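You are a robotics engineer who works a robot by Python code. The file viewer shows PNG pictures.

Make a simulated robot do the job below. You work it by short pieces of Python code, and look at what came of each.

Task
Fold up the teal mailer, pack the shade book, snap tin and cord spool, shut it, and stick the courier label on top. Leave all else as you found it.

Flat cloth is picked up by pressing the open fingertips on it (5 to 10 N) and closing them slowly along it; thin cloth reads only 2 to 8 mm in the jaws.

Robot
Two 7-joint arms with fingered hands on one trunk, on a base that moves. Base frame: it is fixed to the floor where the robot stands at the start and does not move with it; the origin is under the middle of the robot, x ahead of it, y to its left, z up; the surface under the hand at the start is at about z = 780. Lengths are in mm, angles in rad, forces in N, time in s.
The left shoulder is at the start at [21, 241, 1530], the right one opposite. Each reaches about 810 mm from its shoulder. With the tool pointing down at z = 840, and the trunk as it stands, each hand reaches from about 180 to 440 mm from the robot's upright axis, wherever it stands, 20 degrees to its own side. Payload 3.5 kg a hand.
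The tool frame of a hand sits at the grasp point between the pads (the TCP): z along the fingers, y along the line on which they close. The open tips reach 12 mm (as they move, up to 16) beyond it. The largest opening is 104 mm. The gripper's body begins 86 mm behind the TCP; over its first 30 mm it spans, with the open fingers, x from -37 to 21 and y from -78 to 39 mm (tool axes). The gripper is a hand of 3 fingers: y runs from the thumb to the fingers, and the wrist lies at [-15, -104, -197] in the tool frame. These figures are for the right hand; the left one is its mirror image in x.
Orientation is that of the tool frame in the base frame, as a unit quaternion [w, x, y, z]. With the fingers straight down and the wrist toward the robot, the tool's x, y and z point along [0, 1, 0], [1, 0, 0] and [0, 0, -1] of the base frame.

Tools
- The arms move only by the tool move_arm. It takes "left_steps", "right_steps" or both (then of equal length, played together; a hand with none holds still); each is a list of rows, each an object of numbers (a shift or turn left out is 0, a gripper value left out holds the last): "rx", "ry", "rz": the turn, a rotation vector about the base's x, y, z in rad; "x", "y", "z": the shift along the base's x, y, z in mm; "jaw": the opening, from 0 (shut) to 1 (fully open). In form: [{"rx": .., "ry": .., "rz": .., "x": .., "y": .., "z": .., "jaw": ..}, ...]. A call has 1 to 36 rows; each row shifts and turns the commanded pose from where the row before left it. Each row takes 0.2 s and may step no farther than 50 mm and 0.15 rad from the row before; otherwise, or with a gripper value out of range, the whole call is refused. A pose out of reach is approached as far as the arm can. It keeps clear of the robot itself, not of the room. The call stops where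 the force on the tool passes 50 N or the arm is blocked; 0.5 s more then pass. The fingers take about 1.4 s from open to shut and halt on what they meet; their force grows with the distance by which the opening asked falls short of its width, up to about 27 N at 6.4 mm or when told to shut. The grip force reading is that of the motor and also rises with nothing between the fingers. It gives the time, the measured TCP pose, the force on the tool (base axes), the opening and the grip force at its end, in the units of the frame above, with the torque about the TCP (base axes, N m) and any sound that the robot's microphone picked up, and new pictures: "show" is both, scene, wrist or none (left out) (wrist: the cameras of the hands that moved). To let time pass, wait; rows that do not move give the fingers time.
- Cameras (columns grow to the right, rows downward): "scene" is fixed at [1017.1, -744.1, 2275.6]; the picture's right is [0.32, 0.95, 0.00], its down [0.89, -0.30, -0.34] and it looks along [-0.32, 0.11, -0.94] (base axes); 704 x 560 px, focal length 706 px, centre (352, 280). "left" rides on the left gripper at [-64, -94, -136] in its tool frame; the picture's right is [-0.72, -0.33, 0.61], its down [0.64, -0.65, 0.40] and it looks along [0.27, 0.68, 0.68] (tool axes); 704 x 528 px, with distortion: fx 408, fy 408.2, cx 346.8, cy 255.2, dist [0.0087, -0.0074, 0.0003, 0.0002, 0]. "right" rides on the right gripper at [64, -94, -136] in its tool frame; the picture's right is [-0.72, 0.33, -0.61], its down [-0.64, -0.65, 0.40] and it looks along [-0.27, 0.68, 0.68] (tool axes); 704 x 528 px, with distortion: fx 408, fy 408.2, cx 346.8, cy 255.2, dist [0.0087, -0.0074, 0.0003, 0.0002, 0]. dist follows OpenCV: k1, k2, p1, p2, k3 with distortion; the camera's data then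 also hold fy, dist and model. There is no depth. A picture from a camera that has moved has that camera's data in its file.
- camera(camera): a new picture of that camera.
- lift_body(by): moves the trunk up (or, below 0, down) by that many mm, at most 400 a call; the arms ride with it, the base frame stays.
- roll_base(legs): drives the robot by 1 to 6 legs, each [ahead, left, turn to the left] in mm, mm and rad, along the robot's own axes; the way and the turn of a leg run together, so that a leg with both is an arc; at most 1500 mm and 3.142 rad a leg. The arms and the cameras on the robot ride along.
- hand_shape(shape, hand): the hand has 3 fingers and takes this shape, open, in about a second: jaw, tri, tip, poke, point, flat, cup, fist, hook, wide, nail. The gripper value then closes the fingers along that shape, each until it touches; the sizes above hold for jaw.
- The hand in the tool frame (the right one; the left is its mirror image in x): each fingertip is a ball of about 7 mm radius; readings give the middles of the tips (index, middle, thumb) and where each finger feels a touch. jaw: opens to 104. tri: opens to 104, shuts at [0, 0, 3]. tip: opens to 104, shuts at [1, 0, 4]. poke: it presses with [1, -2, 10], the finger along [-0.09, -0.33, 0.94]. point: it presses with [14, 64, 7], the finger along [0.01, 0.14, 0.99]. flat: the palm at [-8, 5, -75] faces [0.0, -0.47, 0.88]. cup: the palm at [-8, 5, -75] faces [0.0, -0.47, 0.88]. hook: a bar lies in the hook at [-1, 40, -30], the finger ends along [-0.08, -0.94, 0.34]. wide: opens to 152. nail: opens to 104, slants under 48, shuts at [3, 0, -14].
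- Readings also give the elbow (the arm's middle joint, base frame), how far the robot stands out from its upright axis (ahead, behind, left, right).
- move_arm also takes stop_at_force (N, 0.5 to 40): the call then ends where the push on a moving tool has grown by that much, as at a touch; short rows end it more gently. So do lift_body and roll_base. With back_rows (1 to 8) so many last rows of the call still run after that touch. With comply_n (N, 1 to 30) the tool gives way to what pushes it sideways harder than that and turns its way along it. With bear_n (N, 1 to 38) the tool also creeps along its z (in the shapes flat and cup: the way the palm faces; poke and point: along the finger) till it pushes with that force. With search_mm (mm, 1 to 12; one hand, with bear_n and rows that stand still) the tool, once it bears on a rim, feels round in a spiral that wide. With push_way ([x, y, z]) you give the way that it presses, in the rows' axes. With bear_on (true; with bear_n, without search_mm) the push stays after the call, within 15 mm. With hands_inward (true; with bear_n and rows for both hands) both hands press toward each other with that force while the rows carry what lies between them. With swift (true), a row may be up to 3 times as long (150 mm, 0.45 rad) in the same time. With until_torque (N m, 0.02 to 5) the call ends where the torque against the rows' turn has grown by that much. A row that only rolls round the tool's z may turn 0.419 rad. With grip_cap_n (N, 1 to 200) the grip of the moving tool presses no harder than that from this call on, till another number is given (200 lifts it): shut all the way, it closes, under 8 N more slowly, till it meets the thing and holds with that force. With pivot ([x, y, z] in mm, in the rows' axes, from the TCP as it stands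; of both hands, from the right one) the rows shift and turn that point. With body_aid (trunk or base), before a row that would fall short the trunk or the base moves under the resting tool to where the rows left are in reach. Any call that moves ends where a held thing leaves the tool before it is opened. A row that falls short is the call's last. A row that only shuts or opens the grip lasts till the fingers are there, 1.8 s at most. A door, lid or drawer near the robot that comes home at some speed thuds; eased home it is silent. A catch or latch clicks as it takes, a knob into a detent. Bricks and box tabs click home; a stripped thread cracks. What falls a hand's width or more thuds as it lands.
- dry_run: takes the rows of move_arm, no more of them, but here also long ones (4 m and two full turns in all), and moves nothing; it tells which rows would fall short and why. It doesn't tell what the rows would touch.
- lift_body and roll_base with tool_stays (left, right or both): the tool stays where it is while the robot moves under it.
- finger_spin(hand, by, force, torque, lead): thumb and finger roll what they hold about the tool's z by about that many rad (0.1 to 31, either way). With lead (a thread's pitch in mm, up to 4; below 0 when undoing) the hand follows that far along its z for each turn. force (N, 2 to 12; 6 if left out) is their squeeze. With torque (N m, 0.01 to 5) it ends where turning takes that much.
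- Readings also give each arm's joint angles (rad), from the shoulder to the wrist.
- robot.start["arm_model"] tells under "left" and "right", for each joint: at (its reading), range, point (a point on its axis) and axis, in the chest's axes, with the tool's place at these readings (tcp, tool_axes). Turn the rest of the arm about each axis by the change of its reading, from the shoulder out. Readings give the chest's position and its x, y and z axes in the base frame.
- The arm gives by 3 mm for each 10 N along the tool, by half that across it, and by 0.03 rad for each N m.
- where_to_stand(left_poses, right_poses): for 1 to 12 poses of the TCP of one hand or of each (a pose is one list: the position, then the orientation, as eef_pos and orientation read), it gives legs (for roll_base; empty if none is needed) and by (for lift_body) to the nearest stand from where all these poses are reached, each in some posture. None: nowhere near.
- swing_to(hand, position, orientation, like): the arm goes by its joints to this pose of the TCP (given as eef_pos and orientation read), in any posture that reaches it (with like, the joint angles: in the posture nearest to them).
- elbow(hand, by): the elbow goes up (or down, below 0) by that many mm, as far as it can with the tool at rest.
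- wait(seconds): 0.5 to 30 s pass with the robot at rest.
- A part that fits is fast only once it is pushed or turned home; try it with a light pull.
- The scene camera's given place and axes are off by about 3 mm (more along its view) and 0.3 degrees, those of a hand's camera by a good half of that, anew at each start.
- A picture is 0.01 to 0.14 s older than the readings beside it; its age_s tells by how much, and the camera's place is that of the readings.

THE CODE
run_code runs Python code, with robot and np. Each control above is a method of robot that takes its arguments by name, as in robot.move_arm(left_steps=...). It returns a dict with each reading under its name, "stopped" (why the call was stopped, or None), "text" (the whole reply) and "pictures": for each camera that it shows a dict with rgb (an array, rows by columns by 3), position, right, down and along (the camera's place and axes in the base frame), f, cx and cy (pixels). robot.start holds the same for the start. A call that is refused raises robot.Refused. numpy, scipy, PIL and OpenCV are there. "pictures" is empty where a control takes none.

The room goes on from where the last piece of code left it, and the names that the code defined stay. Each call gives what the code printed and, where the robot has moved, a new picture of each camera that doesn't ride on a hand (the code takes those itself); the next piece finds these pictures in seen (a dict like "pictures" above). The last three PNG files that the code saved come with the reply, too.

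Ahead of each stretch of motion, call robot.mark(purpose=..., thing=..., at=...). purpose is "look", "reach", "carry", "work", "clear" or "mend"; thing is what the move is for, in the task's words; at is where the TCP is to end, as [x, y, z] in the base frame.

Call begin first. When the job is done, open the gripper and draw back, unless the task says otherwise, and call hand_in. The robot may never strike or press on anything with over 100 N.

Request:
begin()

```text
The code runs in /workdir/runs/start0.
clock: 0.0
left_eef_pos: [279.6, -44.6, 1053.0]
left_orientation: [0.001, 0.707, 0.707, 0.0]
left_ft_force: [-0.6, -0.7, -0.8]
left_moment: [-0.01, 0.0, -0.01]
left_width: 103.7
left_finger_force: 0.0
left_shape: jaw
left_fingertips: [[-6.1, 57.7, 3.0], [11.1, 59.0, 5.0], [0.6, -59.6, 2.1]]
left_joint angles: [0.108, 0.042, -1.157, 1.737, -0.476, -1.477, 1.15]
left_elbow: [64.9, 228.7, 1231.5]
right_eef_pos: [355.7, -429.6, 1039.2]
right_orientation: [0.001, 0.707, 0.707, -0.001]
right_ft_force: [0.5, 0.2, 0.2]
right_moment: [-0.03, -0.01, 0.0]
right_width: 103.5
right_finger_force: 0.1
right_shape: jaw
right_fingertips: [[5.8, 58.4, 3.2], [-11.1, 58.3, 4.8], [-0.4, -59.4, 1.7]]
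right_joint angles: [-0.274, 0.536, 0.208, 1.702, 0.653, -0.871, -0.141]
right_elbow: [-24.2, -398.8, 1274.5]
trunk travel left (down, up): [-624.0, 130.0]
robot x, y, heading: [1.9, -2.8, 0.002]
stands out: [432.0, 240.0, 304.0, 485.0]
chest position: [1.8, -0.9, 1530.7]
chest axes: [[1.0, 0.0, -0.0036], [0.0, 1.0, 0.0], [0.0036, 0.0, 1.0]]
at 0 s; pictures: scene
```

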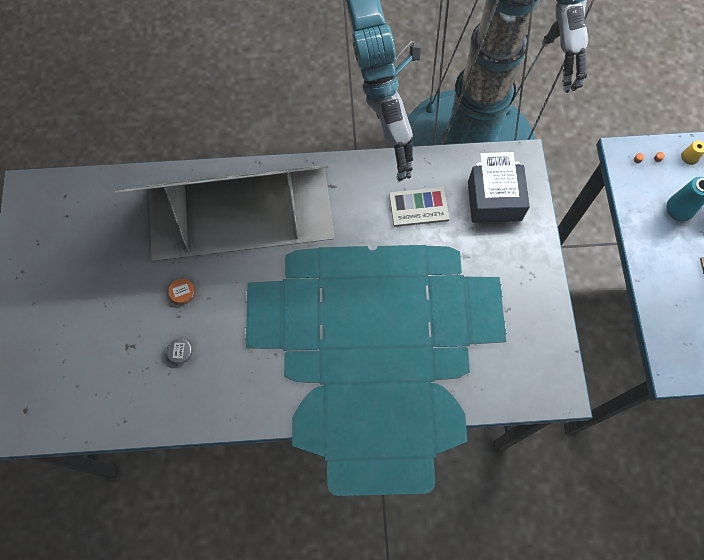

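```python
import numpy as np, cv2
from PIL import Image
print(robot.start.keys())
print(robot.start['arm_model'])
P={}
for c in ['scene','left','right']:
    r=robot.camera(camera=c)
    print(r['text'])
    P[c]=r['pictures'][c]
    print({k:v for k,v in P[c].items() if k!='rgb'})
Image.fromarray(P['scene']['rgb']).resize((1408*1,1120),Image.LANCZOS).save('s.png')
Image.fromarray(P['left']['rgb']).save('l.png')
Image.fromarray(P['right']['rgb']).save('r.png')
```

```text
dict_keys(['stopped', 'text', 'clock', 'left_eef_pos', 'left_orientation', 'left_ft_force', 'left_moment', 'left_width', 'left_finger_force', 'left_shape', 'left_fingertips', 'left_joint angles', 'left_elbow', 'right_eef_pos', 'right_orientation', 'right_ft_force', 'right_moment', 'right_width', 'right_finger_force', 'right_shape', 'right_fingertips', 'right_joint angles', 'right_elbow', 'trunk travel left (down, up)', 'robot x, y, heading', 'stands out', 'chest position', 'chest axes', 'pictures', 'arm_model'])
{'left': {'at': [0.10908, 0.04119, -1.15715, 1.73608, -0.47665, -1.47602, 1.15087], 'range': [[-1.15192, 2.96706], [-0.40143, 2.56563], [-2.56563, 2.56563], [0.03491, 2.51327], [-2.86234, 2.86234], [-2.00713, 2.00713], [-3.00197, 3.00197]], 'point': [[20.0, 173.5, 0.0], [20.0, 240.5, 0.0], [29.8, 244.2, -89.9], [64.4, 226.7, -299.4], [103.3, 142.5, -312.4], [175.2, -29.6, -280.3], [208.5, -29.6, -324.1]], 'axis': [[0.0, -1.0, 0.0], [0.9941, 0.0, 0.1088], [-0.1087, -0.0412, 0.9932], [-0.9084, -0.4016, -0.1161], [-0.3803, 0.9092, -0.1695], [-0.7275, -0.4073, -0.5521], [-0.6044, -0.0003, 0.7966]], 'slides': [False, False, False, False, False, False, False], 'tcp': [280.3, -44.6, -477.2], 'tool_axes': [[0.0003, 1.0, 0.0005], [1.0, -0.0003, 0.0033], [0.0033, 0.0005, -1.0]]}, 'right': {'at': [-0.27454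, 0.53669, 0.20752, 1.7017, 0.65293, -0.87162, -0.14207], 'range': [[-1.15192, 2.96706], [-0.40143, 2.56563], [-2.56563, 2.56563], [0.03491, 2.51327], [-2.86234, 2.86234], [-2.00713, 2.00713], [-3.00197, 3.00197]], 'point': [[20.0, -173.5, 0.0], [20.0, -240.5, 0.0], [-1.1, -286.8, -74.8], [-22.4, -399.8, -254.2], [63.0, -424.7, -283.2], [250.9, -445.3, -293.6], [284.2, -445.4, -337.4]], 'axis': [[0.0, -1.0, 0.0], [-0.9625, 0.0, 0.2711], [-0.233, -0.5113, -0.8272], [-0.0626, -0.841, 0.5374], [0.9926, -0.1088, -0.0545], [-0.1131, -0.99, -0.0843], [0.6045, -0.0012, -0.7966]], 'slides': [False, False, False, False, False, False, False], 'tcp': [356.1, -430.5, -490.5], 'tool_axes': [[0.0004, 1.0, -0.0013], [1.0, -0.0004, 0.0034], [0.0034, -0.0013, -1.0]]}}
taken
{'position': array([1017.1, -744.1, 2275.6]), 'right': array([0.3223, 0.9466, 0.    ]), 'down': array([ 0.8894, -0.3028, -0.3425]), 'along': array([-0.3242,  0.1104, -0.9395]), 'f': 705.5, 'cx': 352.0, 'cy': 280.0, 'age_s': 0.042}
taken
{'position': array([ 186.7, -109.7, 1187.9]), 'right': array([-0.3271, -0.7186, -0.6136]), 'down': array([-0.6523,  0.6415, -0.4036]), 'along': array([ 0.6837,  0.2683, -0.6787]), 'f': 408.0, 'cx': 346.8, 'cy': 255.2, 'fy': 408.2, 'dist': array([ 0.0087, -0.0074,  0.0003,  0.0002,  0.    ]), 'model': 'radial', 'age_s': 0.028}
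taken
{'position': array([ 260.1, -365.4, 1174.5]), 'right': array([ 0.3272, -0.7174,  0.6151]), 'down': array([-0.6529, -0.6422, -0.4016]), 'along': array([ 0.6831, -0.2701, -0.6785]), 'f': 408.0, 'cx': 346.8, 'cy': 255.2, 'fy': 408.2, 'dist': array([ 0.0087, -0.0074,  0.0003,  0.0002,  0.    ]), 'model': 'radial', 'age_s': 0.05}
at 0 s; pictures: s.png, l.png, r.png
```

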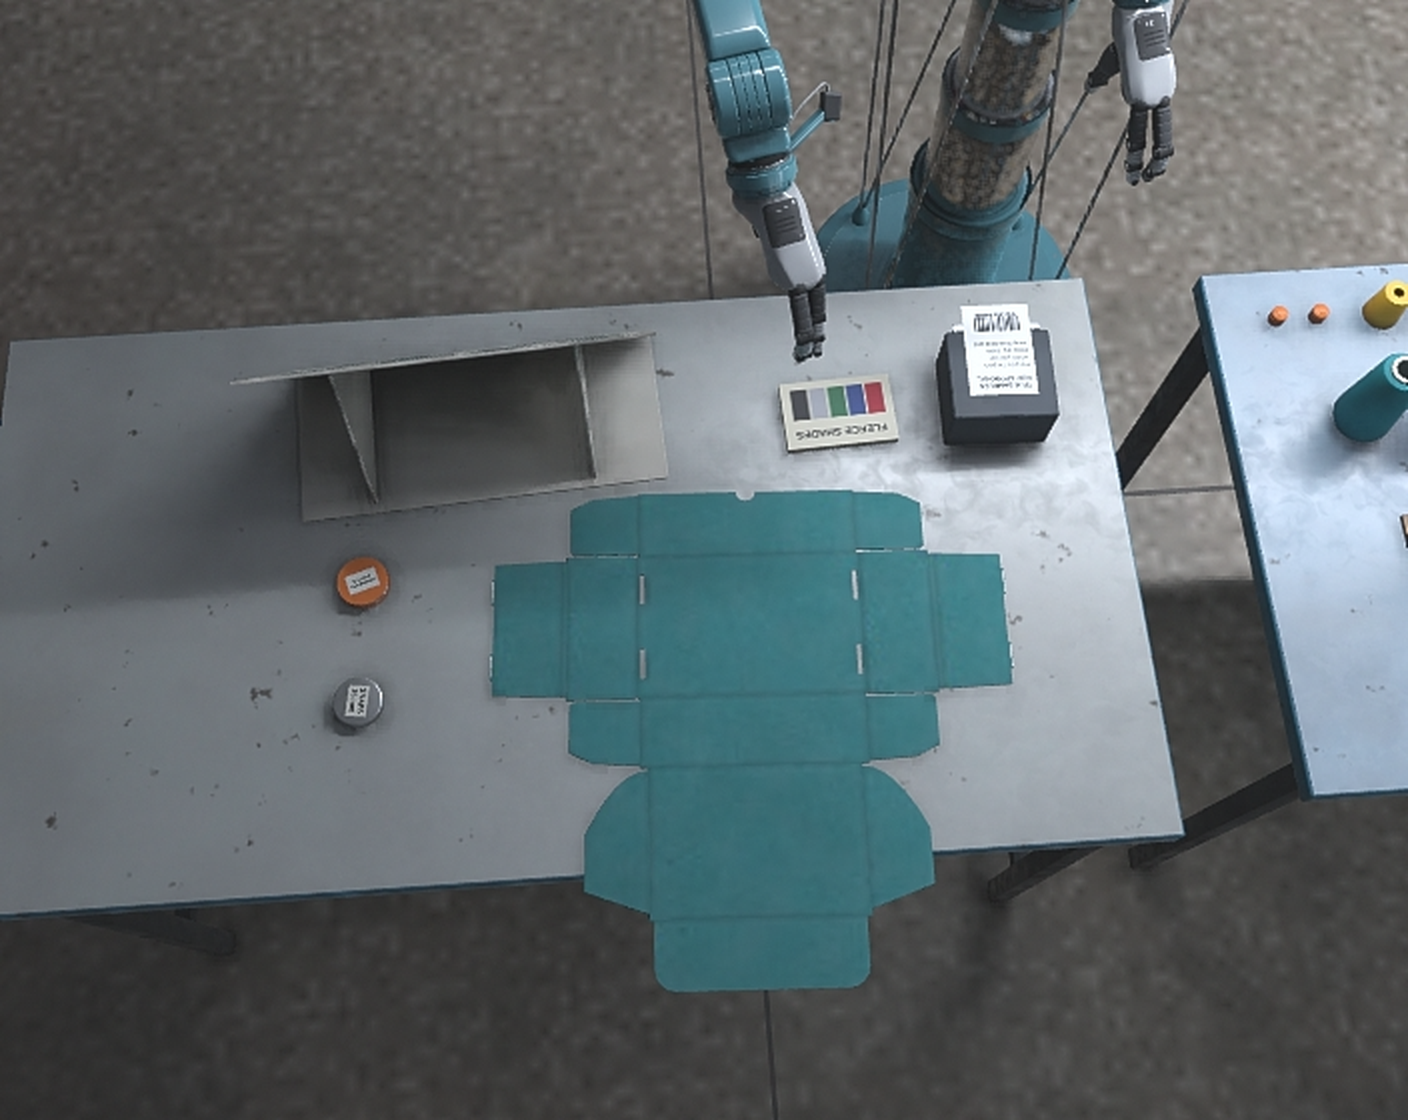

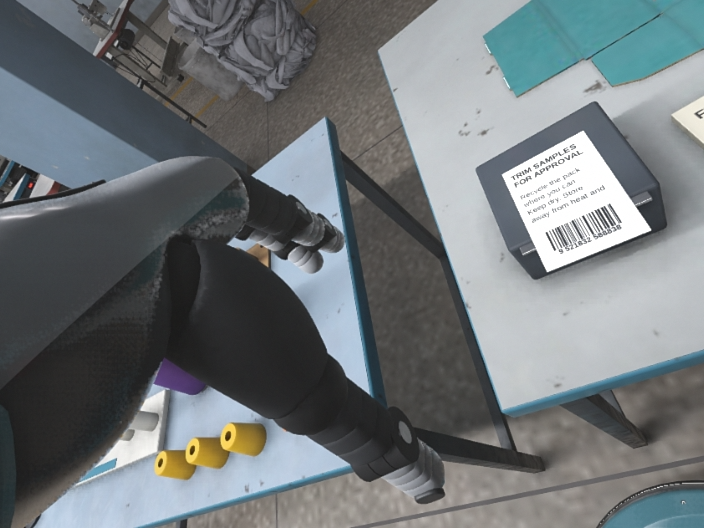

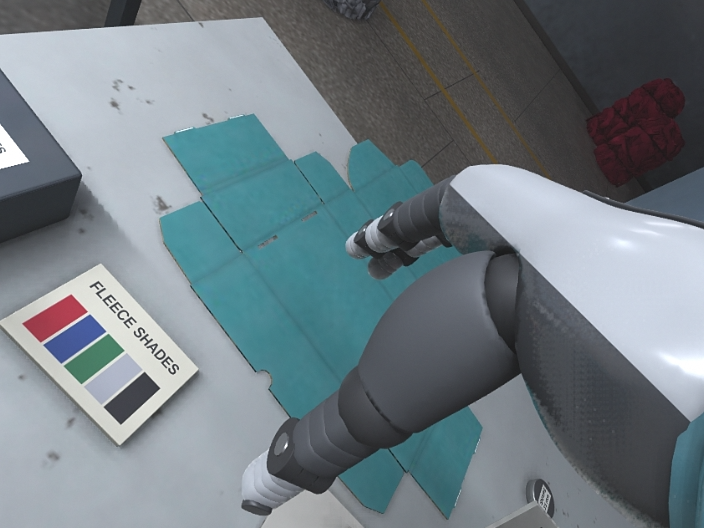

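```python
def ray(p,u,v):
    if 'dist' in p:
        K=np.array([[p['f'],0,p['cx']],[0,p['fy'],p['cy']],[0,0,1]])
        x,y=cv2.undistortPoints(np.array([[[u,v]]],float),K,np.array(p['dist'],float))[0,0]
    else:
        x=(u-p['cx'])/p['f'];y=(v-p['cy'])/p['f']
    d=np.array(p['along'])+x*np.array(p['right'])+y*np.array(p['down'])
    return np.array(p['position'],float),d/np.linalg.norm(d)
def onz(p,u,v,z):
    o,d=ray(p,u,v); return o+d*(z-o[2])/d[2]
def proj(p,X):
    X=np.atleast_2d(np.array(X,float))-p['position']
    c=np.stack([X@p['right'],X@p['down'],X@p['along']],1)
    if 'dist' in p:
        K=np.array([[p['f'],0,p['cx']],[0,p['fy'],p['cy']],[0,0,1]])
        return cv2.projectPoints(c,np.zeros(3),np.zeros(3),K,np.array(p['dist'],float))[0][:,0]
    return np.stack([p['cx']+p['f']*c[:,0]/c[:,2],p['cy']+p['f']*c[:,1]/c[:,2]],1)
def tri(*obs):
    A=np.zeros((3,3));b=np.zeros(3);R=[]
    for p,u,v in obs:
        o,d=ray(p,u,v);M=np.eye(3)-np.outer(d,d);A+=M;b+=M@o;R.append((o,M))
    X=np.linalg.solve(A,b)
    return X.round(1),[round(float(np.linalg.norm(M@(X-o))),1) for o,M in R]
def crop(p,x0,y0,x1,y1,s,name):
    im=Image.fromarray(p['rgb']).crop((x0,y0,x1,y1)).resize(((x1-x0)*s,(y1-y0)*s),Image.BICUBIC)
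    im.save(name)
def ortho(p,xr,yr,z,s,name=None,grid=50):
    # top view: image up = +x, left = +y
    xs=np.arange(xr[1],xr[0],-1/s);ys=np.arange(yr[1],yr[0],-1/s)
    Y,X=np.meshgrid(ys,xs)
    pts=np.stack([X.ravel(),Y.ravel(),np.full(X.size,z)],1)
    uv=proj(p,pts).reshape(X.shape+(2,)).astype(np.float32)
    im=cv2.remap(p['rgb'],uv[...,0],uv[...,1],cv2.INTER_CUBIC)
    im=np.ascontiguousarray(im)
    if grid:
        ov=im.copy()
        for x in np.arange(np.ceil(xr[0]/grid)*grid,xr[1],grid):
            r=int(round((xr[1]-x)*s));cv2.line(ov,(0,r),(im.shape[1],r),(255,255,0),1);cv2.putText(im,str(int(x)),(2,r-2),0,0.45,(255,255,0),1);cv2.putText(ov,str(int(x)),(2,r-2),0,0.45,(255,255,0),1)
        for y in np.arange(np.ceil(yr[0]/grid)*grid,yr[1],grid):
            c=int(round((yr[1]-y)*s));cv2.line(ov,(c,0),(c,im.shape[0]),(255,255,0),1);cv2.putText(im,str(int(y)),(c+2,12),0,0.45,(255,255,0),1);cv2.putText(ov,str(int(y)),(c+2,12),0,0.45,(255,255,0),1)
        im=cv2.addWeighted(im,0.75,ov,0.25,0)
    if name: Image.fromarray(im).save(name)
    return im
S0=P['scene']
crop(S0,230,230,530,510,4,'a.png')
crop(S0,100,130,560,380,3,'b.png')
ortho(S0,(150,1150),(-1150,0),780,1.1,'c.png',100)
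for n,(u,v) in dict(t1=(541,140),t2=(591,417),t3=(5,171)).items(): print(n,onz(S0,u,v,780))
```

```text
t1 [306.05160274 -16.36002205 780.        ]
t2 [ 954.20782106 -190.64941533  780.        ]
t3 [  -29.02250655 -1264.35146525   780.        ]
at 0 s; pictures: a.png, b.png, c.png
```

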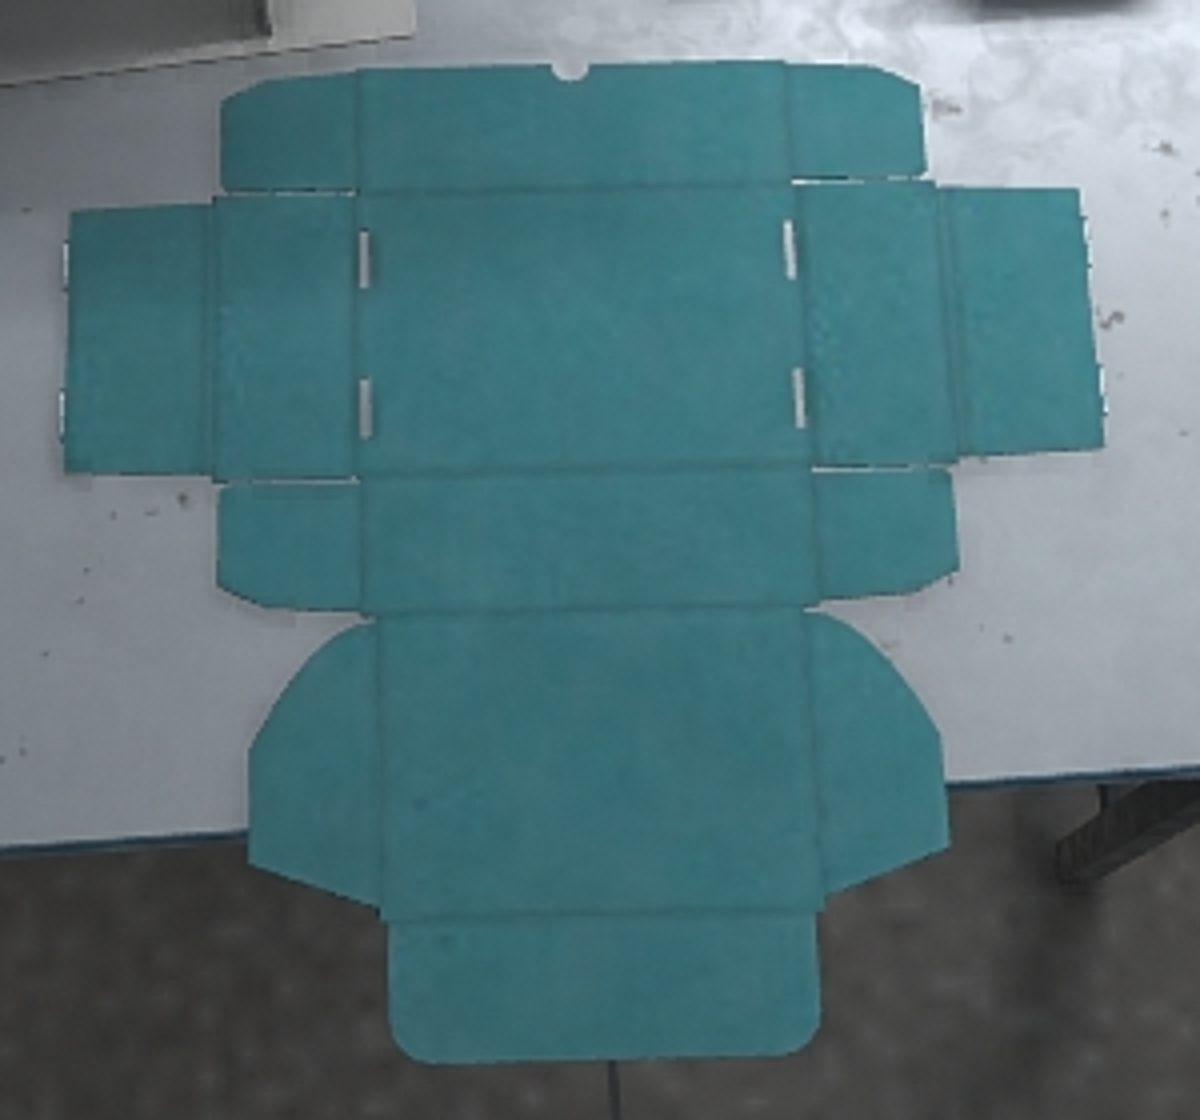

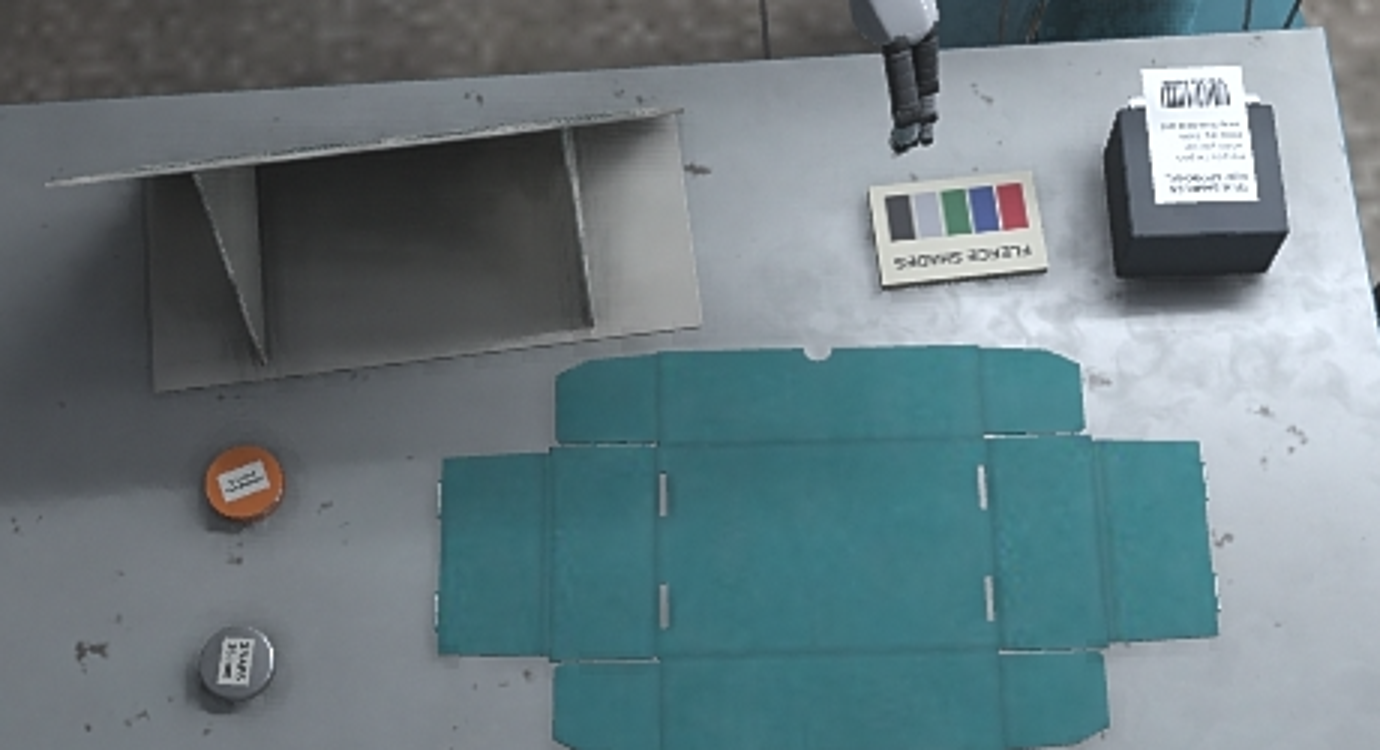

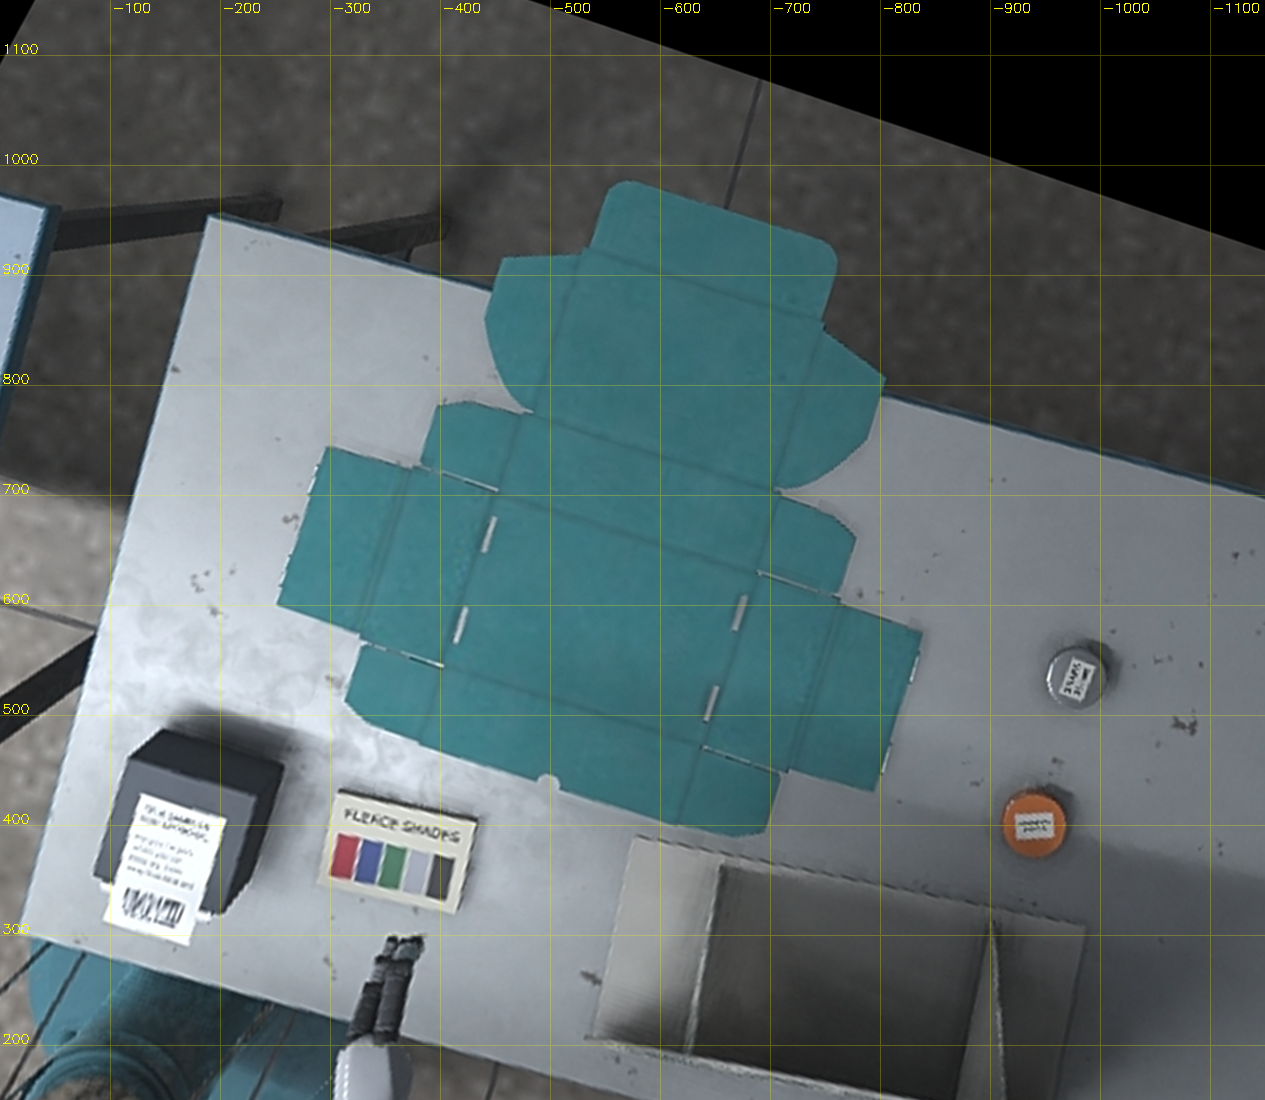

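```python
def sc(u,v): return (230+(u+0.5)/4-0.5,230+(v+0.5)/4-0.5)
pts=dict(baseFL=(792,183),baseFR=(357,196),baseBL=(812,466),baseBR=(360,478),frontL=(784,61),frontR=(357,70),
 innerL_f=(1079,188),innerL_b=(1104,447),innerR_f=(70,212),innerR_b=(65,472),lidL=(806,606),lidR=(375,618),lidL2=(824,910),lidR2=(381,920),tuck=(610,1059),
 slotLf0=(787,221),slotLf1=(792,279),slotLb0=(797,368),slotLb1=(801,428),slotRf0=(364,232),slotRf1=(364,289),slotRb0=(365,379),slotRb1=(366,438))
W={k:onz(S0,*sc(*v),782) for k,v in pts.items()}
for k,v in W.items(): print(k,v.round(1))
R0=P['right'];L0=P['left']
crop(R0,140,90,440,330,4,'a.png')
crop(R0,180,300,580,528,3,'b.png')
crop(L0,440,0,704,300,4,'c.png')
```

```text
baseFL [ 546.2 -403.3  782. ]
baseFR [ 474.5 -638.2  782. ]
baseBL [ 703.5 -451.7  782. ]
baseBR [ 630.5 -686.9  782. ]
frontL [ 474.9 -381.   782. ]
frontR [ 401.3 -614.6  782. ]
innerL_f [ 601.2 -251.1  782. ]
innerL_b [ 744.9 -297.   782. ]
innerR_f [ 431.6 -794.   782. ]
innerR_b [ 575.6 -837.8  782. ]
lidL [ 774.5 -482.5  782. ]
lidR [ 706.3 -702.9  782. ]
lidL2 [ 925.8 -530.6  782. ]
lidR2 [ 856.9 -748.6  782. ]
tuck [ 959.6 -659.9  782. ]
slotLf0 [ 566.6 -414.1  782. ]
slotLf1 [ 599.6 -423.7  782. ]
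slotLb0 [ 648.9 -439.6  782. ]
slotLb1 [ 681.6 -449.7  782. ]
slotRf0 [ 496.2 -641.1  782. ]
slotRf1 [ 528.3 -651.5  782. ]
slotRb0 [ 578.1 -667.   782. ]
slotRb1 [ 610.2 -676.8  782. ]
at 0 s; pictures: a.png, b.png, c.png
```

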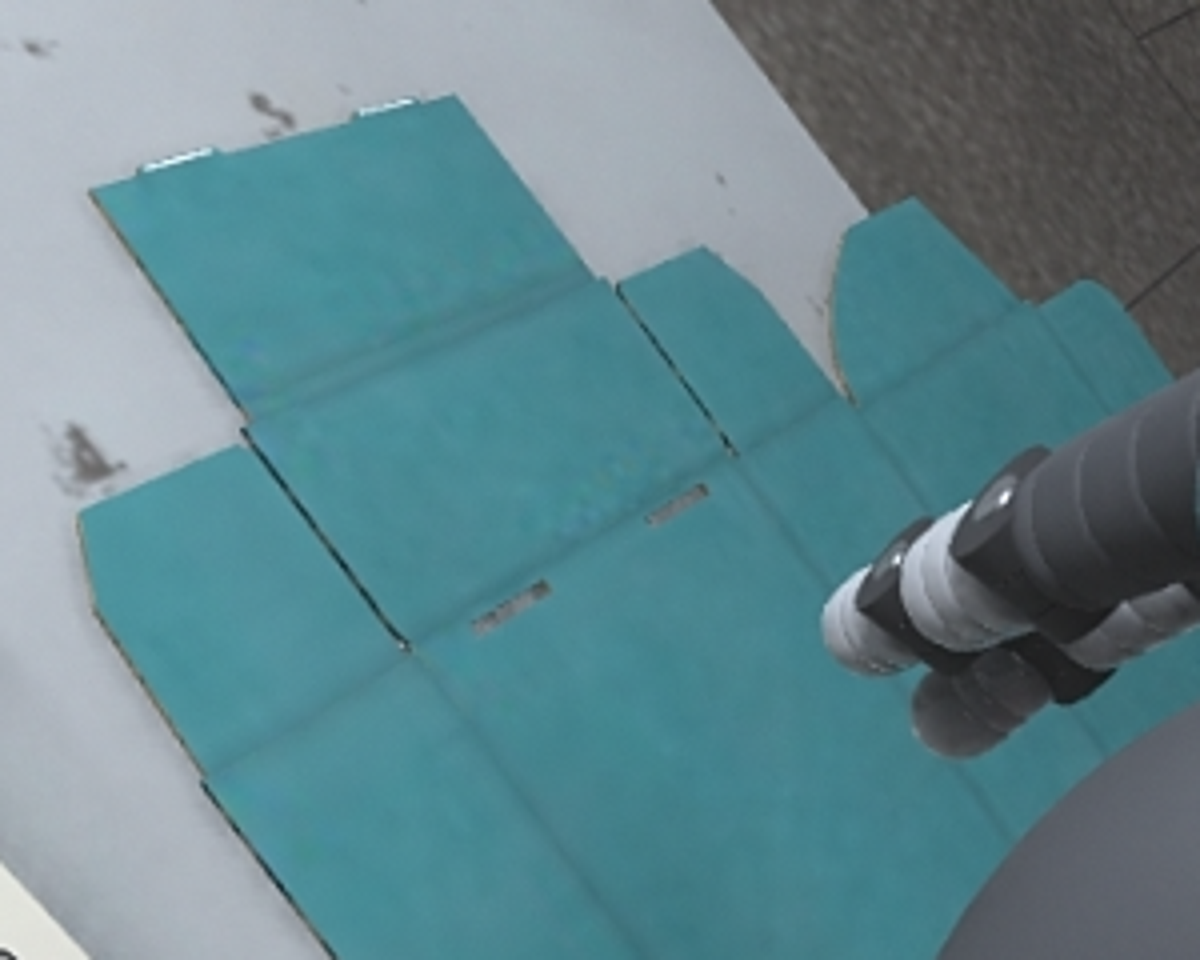

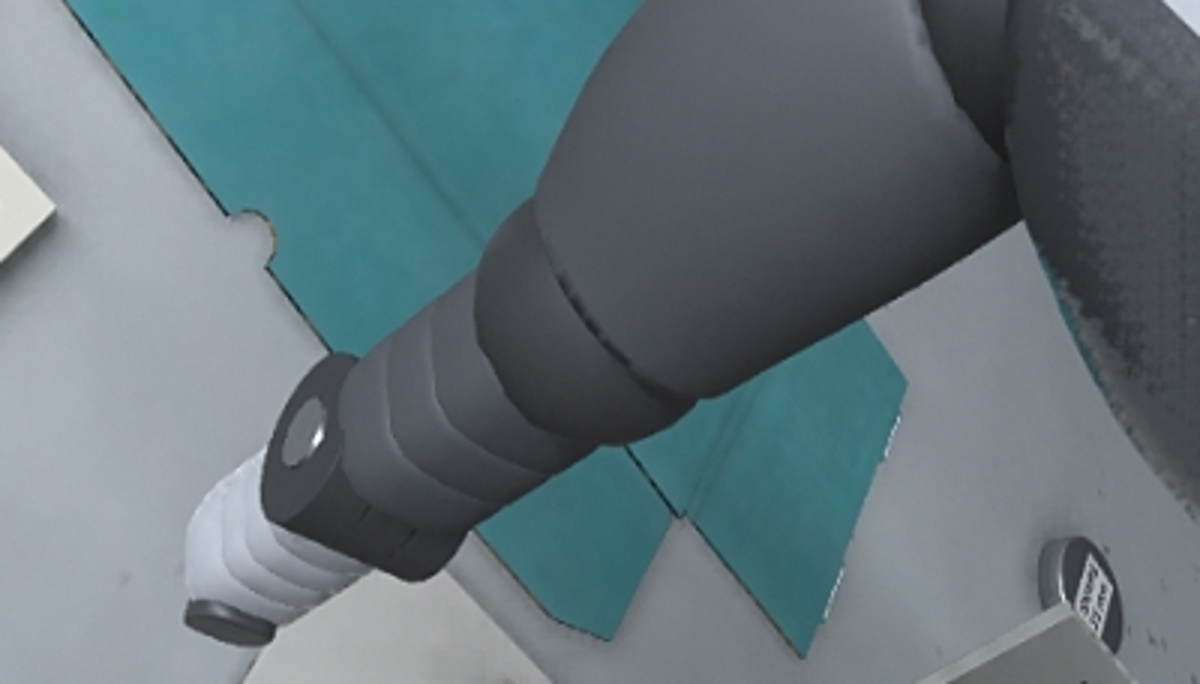

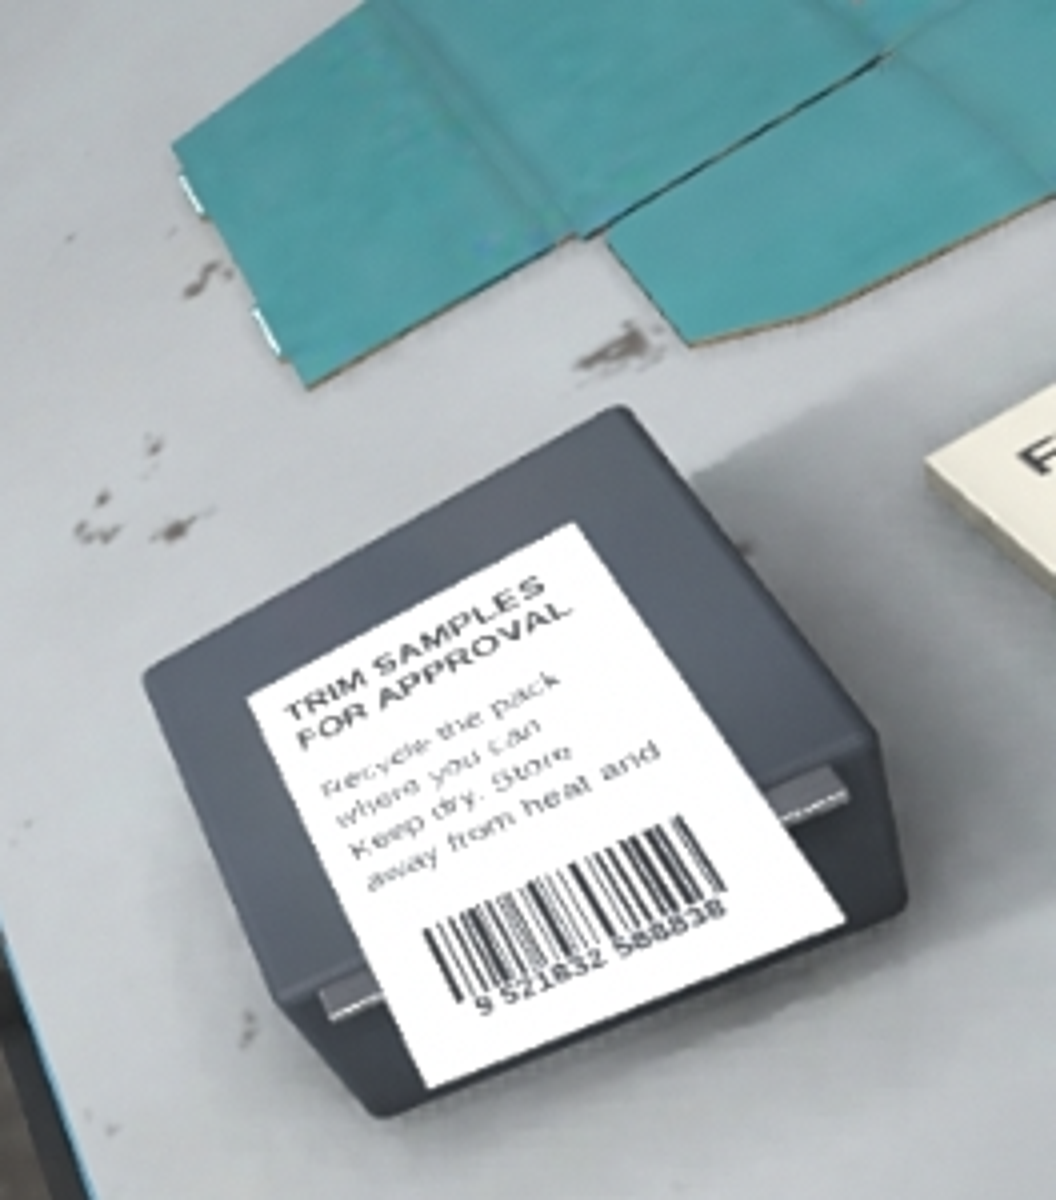

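```python
def ra(u,v): return (140+(u+0.5)/4-0.5,90+(v+0.5)/4-0.5)
def rb(u,v): return (180+(u+0.5)/3-0.5,300+(v+0.5)/3-0.5)
def lc(u,v): return (440+(u+0.5)/4-0.5,0+(v+0.5)/4-0.5)
def sb(u,v): return (100+(u+0.5)/3-0.5,130+(v+0.5)/3-0.5)
print('innerL_f',tri((S0,*sc(1079,188)),(R0,*ra(91,189)),(L0,*lc(308,386))))
print('innerL_b',tri((S0,*sc(1104,447)),(R0,*ra(456,95)),(L0,*lc(173,147))))
print('baseFL',tri((S0,*sc(792,180)),(R0,*ra(407,649)),(L0,*lc(884,56))))
print('earFL',tri((S0,*sc(919,85)),(R0,*ra(79,513)),(L0,*lc(690,343))))
print('baseBL',tri((S0,*sc(812,468)),(R0,*ra(735,455))))
print('earBL',tri((S0,*sc(959,569)),(R0,*ra(762,293))), tri((S0,*sc(950,470)),(R0,*ra(704,246))))
print('dustL',tri((S0,*sc(948,846)),(R0,*ra(913,198))))
print('frontL',tri((S0,*sc(784,61)),(R0,*ra(204,784))))
print('innerR_f',tri((S0,*sc(70,212)),(R0,*rb(804,656))))
print('innerR_b',tri((S0,*sc(65,472)),(R0,*rb(906,383))))
print('earFR',tri((S0,*sc(222,101)),(R0,*rb(610,639))))
print('notch',tri((S0,*sc(588,64)),(R0,*rb(230,216))))
print('book',tri((S0,*sb(1046,268)),(R0,101.5,264),(L0,*lc(925,461))),tri((S0,*sb(881,285)),(R0,199,371)),tri((S0,*sb(869,187)),(R0,121,445)),tri((S0,*sb(1031,171)),(R0,0,321)))
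print('label',tri((S0,*sb(1258,200)),(L0,*lc(247,697))),tri((S0,*sb(1155,203)),(L0,*lc(574,521))),tri((S0,*sb(1142,68)),(L0,*lc(846,920))),tri((S0,*sb(1241,66)),(L0,*lc(428,1088))))
print('disp',tri((S0,*sb(1288,230)),(L0,*lc(146,675))),tri((S0,*sb(1130,236)),(L0,*lc(620,405))))
print('stand top',tri((S0,*sb(683,110)),(R0,*rb(1068,604))))
print('table',tri((S0,541,140),(L0,504,411)),tri((S0,591,417),(L0,378,49),(R0,263,17)))
```

```text
innerL_f (array([ 600.8, -253.3,  783.9]), [1.8, 2.9, 2.5])
innerL_b (array([ 744.4, -298.3,  783.3]), [1.2, 2.2, 2.1])
baseFL (array([ 545.5, -402.7,  784.4]), [0.6, 2.4, 2.7])
earFL (array([ 513.8, -314.8,  784. ]), [1.2, 2.8, 2.2])
baseBL (array([ 704.1, -452.4,  780.8]), [0.6, 0.6])
earBL (array([ 780.4, -412.8,  789.5]), [13.7, 13.7]) (array([ 735.9, -392.5,  815.9]), [2.8, 2.8])
dustL (array([ 916.1, -457.6,  780. ]), [0.1, 0.1])
frontL (array([ 473.7, -382.1,  779.9]), [1.6, 1.6])
innerR_f (array([ 431.8, -794.1,  782.9]), [0.1, 0.1])
innerR_b (array([ 575. , -838.2,  781.7]), [0.6, 0.6])
earFR (array([ 394.9, -693.8,  783.5]), [0.5, 0.5])
notch (array([ 439.9, -488.9,  781.9]), [0.9, 0.9])
book (array([ 434.4, -311. ,  791.3]), [0.6, 2.8, 2.4]) (array([ 405.3, -436.9,  788.9]), [1.8, 1.8]) (array([ 324.5, -418. ,  792.4]), [2.1, 2.1]) (array([ 352. , -292.1,  789.5]), [1.7, 1.7])
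label (array([ 460.1, -161.1,  859.2]), [0.6, 0.6]) (array([ 437.8, -233.9,  859. ]), [0.1, 0.1]) (array([ 329. , -200. ,  860.1]), [0.2, 0.2]) (array([ 351.3, -128.1,  859.5]), [0.6, 0.6])
disp (array([ 489.2, -149.2,  857.1]), [0.8, 0.8]) (array([ 456.2, -260.8,  856.8]), [0.4, 0.4])
stand top (array([ 350.7, -568.3, 1044. ]), [0.4, 0.4])
table (array([305.6, -17.9, 779.7]), [1.6, 1.6]) (array([ 953.2, -192.5,  780.7]), [1.8, 3.4, 3.2])
at 0 s; pictures: none, as the robot has not moved
```

```python
from scipy.spatial.transform import Rotation as Rot
C=np.array([588.7,-545.0]);TH=np.radians(-17.15)
def Bx(u,v,z):
    c,s=np.cos(TH),np.sin(TH); return np.array([C[0]+c*u-s*v,C[1]+s*u+c*v,z])
def toB(X):
    c,s=np.cos(TH),np.sin(TH); d=np.array(X[:2])-C; return np.array([c*d[0]+s*d[1],-s*d[0]+c*d[1],X[2]]).round(1)
for k,v in W.items(): print(k,toB(v))
Rdown=np.array([[0,1,0],[1,0,0],[0,0,-1.]])
def q(R):
    x,y,z,w=Rot.from_matrix(R).as_quat(); return [float(w),float(x),float(y),float(z)]
def Rz(a): return Rot.from_rotvec([0,0,a]).as_matrix()
for u in (-160,0,100,200,350):
    pl=list(Bx(u,100,800))+q(Rz(TH)@Rdown); pr=list(Bx(u,-100,800))+q(Rz(TH)@Rdown)
    r=robot.where_to_stand(left_poses=[pl],right_poses=[pr]); print(u,r['text'])
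for dx in (100,200,300,400,500,600):
    r=robot.dry_run(right_steps=[dict(x=dx,y=190,z=-239)]); print(dx,r['text'])
```

```text
baseFL [-82.4 122.9 782. ]
baseFR [ -81.6 -122.8  782. ]
baseBL [ 82.2 123.  782. ]
baseBR [  81.8 -123.2  782. ]
frontL [-157.1  123.2  782. ]
frontR [-158.6 -121.8  782. ]
innerL_f [-74.7 284.6 782. ]
innerL_b [ 76.1 283.1 782. ]
innerR_f [ -76.7 -284.3  782. ]
innerR_b [  73.8 -283.7  782. ]
lidL [159.1 114.5 782. ]
lidR [ 158.9 -116.2  782. ]
lidL2 [317.8 113.1 782. ]
lidR2 [ 316.3 -115.5  782. ]
tuck [ 3.883e+02 -5.000e-01  7.820e+02]
slotLf0 [-59.7 118.6 782. ]
slotLf1 [-25.3 119.1 782. ]
slotLb0 [ 26.4 118.5 782. ]
slotLb1 [ 60.6 118.4 782. ]
slotRf0 [ -60.  -119.1  782. ]
slotRf1 [ -26.3 -119.6  782. ]
slotRb0 [  25.8 -119.7  782. ]
slotRb1 [  59.4 -119.6  782. ]
-160 legs: [[75.0, -300.0, 0.0]]
by: -300.0
0 legs: [[75.0, -375.0, 0.0]]
by: -400.0
100 legs: [[75.0, -450.0, 0.0], [0.0, 0.0, -0.262]]
by: -400.0
200 legs: [[1050.0, -675.0, 0.0], [0.0, 0.0, -0.262]]
by: -400.0
350 legs: [[1125.0, -525.0, 0.0]]
by: -300.0
100 right hand would fall short: row 1 (row 1: the arm is stretched; short by 63.0 mm and 0.0 rad; the last pose is in reach with the trunk moved by -100.0 mm; with body_aid the robot looks for a place from which the rows are in reach)
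right fingertips at the last pose, as now bent (base frame): [[514.0, -235.0, 797.0], [515.0, -252.0, 796.0], [397.0, -240.0, 798.0]]
200 right hand would fall short: row 1 (row 1: the arm is stretched; short by 130.0 mm and 0.0 rad; the last pose is in reach with the trunk moved by -200.0 mm; with body_aid the robot looks for a place from which the rows are in reach)
right fingertips at the last pose, as now bent (base frame): [[614.0, -235.0, 797.0], [615.0, -252.0, 796.0], [497.0, -240.0, 798.0]]
300 right hand would fall short: row 1 (row 1: the arm is stretched; short by 203.0 mm and 0.0 rad; the last pose is in reach with the trunk moved by -350.0 mm; with body_aid the robot looks for a place from which the rows are in reach)
right fingertips at the last pose, as now bent (base frame): [[714.0, -235.0, 797.0], [715.0, -252.0, 796.0], [597.0, -240.0, 798.0]]
400 right hand would fall short: row 1 (row 1: the arm is stretched; short by 284.0 mm and 0.0 rad; the last pose is in reach with the trunk moved by -500.0 mm; with body_aid the robot looks for a place from which the rows are in reach)
right fingertips at the last pose, as now bent (base frame): [[814.0, -235.0, 797.0], [815.0, -252.0, 796.0], [697.0, -240.0, 798.0]]
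500 right hand would fall short: row 1 (row 1: the arm is stretched; short by 368.0 mm and 0.0 rad; the last pose is in reach with the trunk moved by -600.0 mm; with body_aid the robot looks for a place from which the rows are in reach)
right fingertips at the last pose, as now bent (base frame): [[914.0, -235.0, 797.0], [915.0, -252.0, 796.0], [797.0, -240.0, 798.0]]
600 right hand would fall short: row 1 (row 1: the arm is stretched; short by 457.0 mm and 0.0 rad; no clear posture reaches the last pose from here; it does with the base 450.0 mm ahead and 0.0 to the left and the trunk moved by -150.0; with body_aid the robot looks for a place from which the rows are in reach)
right fingertips at the last pose, as now bent (base frame): [[1014.0, -235.0, 797.0], [1015.0, -252.0, 796.0], [897.0, -240.0, 798.0]]
at 0 s; pictures: scene
```

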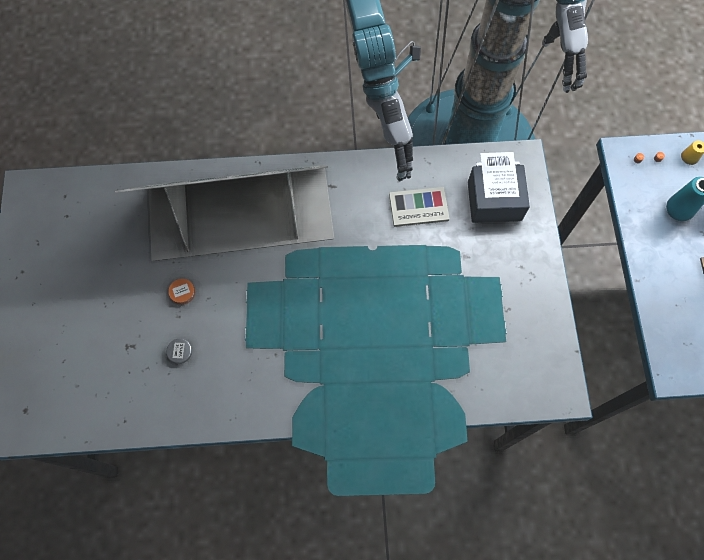

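```python
for n,(p,u,v,z) in dict(footNL=(L0,643,446,0),footNL_top=(L0,640,435,30),foot2=(L0,543,470,0),footFL=(S0,497,450,0),foot2F=(S0,568,434,0),footFR=(S0,117,477,0),
   tab2N=(S0,601,139,780),tab2F=(S0,654,394,780),tNL=(S0,541,140,780),tFL=(S0,591,417,780),tNR=(S0,5,171,780),
   plateFL=(S0,*sb(702,326),783),plateFR=(S0,*sb(153,390),783),plateNL=(S0,*sb(680,112),783),topR=(S0,*sb(47,185),1044),
   spool=(S0,*sb(245,483),810),tin=(S0,*sb(237,663),810)).items():
    X=onz(p,u,v,z);print(n,X.round(),toB(X))
for X in [(434.4,-311,791),(405.3,-436.9,789),(324.5,-418,792),(352,-292,789.5),(489,-149,857),(456,-261,857),(329,-200,860),(351,-128,860),(1.9,-2.8,0)]: print(X,toB(X))
crop(L0,400,330,704,528,4,'a.png')
crop(S0,400,0,640,200,5,'b.png')
crop(S0,150,260,220,380,9,'c.png')
for v in (100,200,300,400):
  for u in (-100,50,150):
    pl=list(Bx(u,v+100,800))+q(Rz(TH)@Rdown); pr=list(Bx(u,v-100,800))+q(Rz(TH)@Rdown)
    r=robot.where_to_stand(left_poses=[pl],right_poses=[pr]); print(u,v,r['text'].replace('\n',' '))
```

```text
footNL [316. -67.   0.] [-401.1  376.4    0. ]
footNL_top [332. -78.  30.] [-382.5  370.4   30. ]
foot2 [372. 151.   0.] [-412.4  601.5    0. ]
footFL [ 920. -228.    0.] [222.9 401.    0. ]
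foot2F [947.   6.   0.] [179.7 631.6   0. ]
footFR [  614. -1380.     0.] [ 270.9 -790.7    0. ]
tab2N [351. 123. 780.] [-424.5  568.1  780. ]
tab2F [953. -43. 780.] [200.1 587.6 780. ]
tNL [306. -16. 780.] [-426.   421.8  780. ]
tFL [ 954. -191.  780.] [244.8 446.4 780. ]
tNR [  -29. -1264.   780.] [-378.1 -869.5  780. ]
plateFL [ 392. -576.  783.] [-179.1  -87.4  783. ]
plateFR [ 308. -987.  783.] [-138.3 -504.8  783. ]
plateNL [ 210. -534.  783.] [-365.1 -101.3  783. ]
topR [ 270. -976. 1044.] [-177.7 -506.3 1044. ]
spool [ 414. -935.  810.] [ -51.8 -424.3  810. ]
tin [ 544. -974.  810.] [  83.7 -422.7  810. ]
(434.4, -311, 791) [-216.4  178.1  791. ]
(405.3, -436.9, 789) [-207.1   49.2  789. ]
(324.5, -418, 792) [-289.9   43.4  792. ]
(352, -292, 789.5) [-300.8  172.   789.5]
(489, -149, 857) [-212.  349.  857.]
(456, -261, 857) [-210.5  232.2  857. ]
(329, -200, 860) [-349.9  253.1  860. ]
(351, -128, 860) [-350.1  328.4  860. ]
(1.9, -2.8, 0) [-720.6  345.1    0. ]
-100 100 legs: [[75.0, -225.0, 0.0]] by: -400.0
50 100 legs: [[75.0, -300.0, 0.0], [0.0, 0.0, -0.262]] by: -400.0
150 100 legs: [[150.0, -300.0, 0.0], [0.0, 0.0, -0.262]] by: -400.0
-100 200 legs: [[75.0, -225.0, 0.0]] by: -300.0
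50 200 legs: [[150.0, -300.0, 0.0], [0.0, 0.0, -0.262]] by: -400.0
150 200 legs: [[150.0, -300.0, 0.0], [0.0, 0.0, -0.262]] by: -400.0
-100 300 legs: [[0.0, -75.0, 0.0]] by: -500.0
50 300 legs: [[150.0, -300.0, 0.0], [0.0, 0.0, -0.262]] by: -400.0
150 300 legs: None by: None
-100 400 legs: [] by: -600.0
50 400 legs: [[75.0, 75.0, 0.0], [0.0, 0.0, -0.262]] by: -500.0
150 400 legs: None by: None
at 0 s; pictures: scene, a.png, b.png, c.png
```

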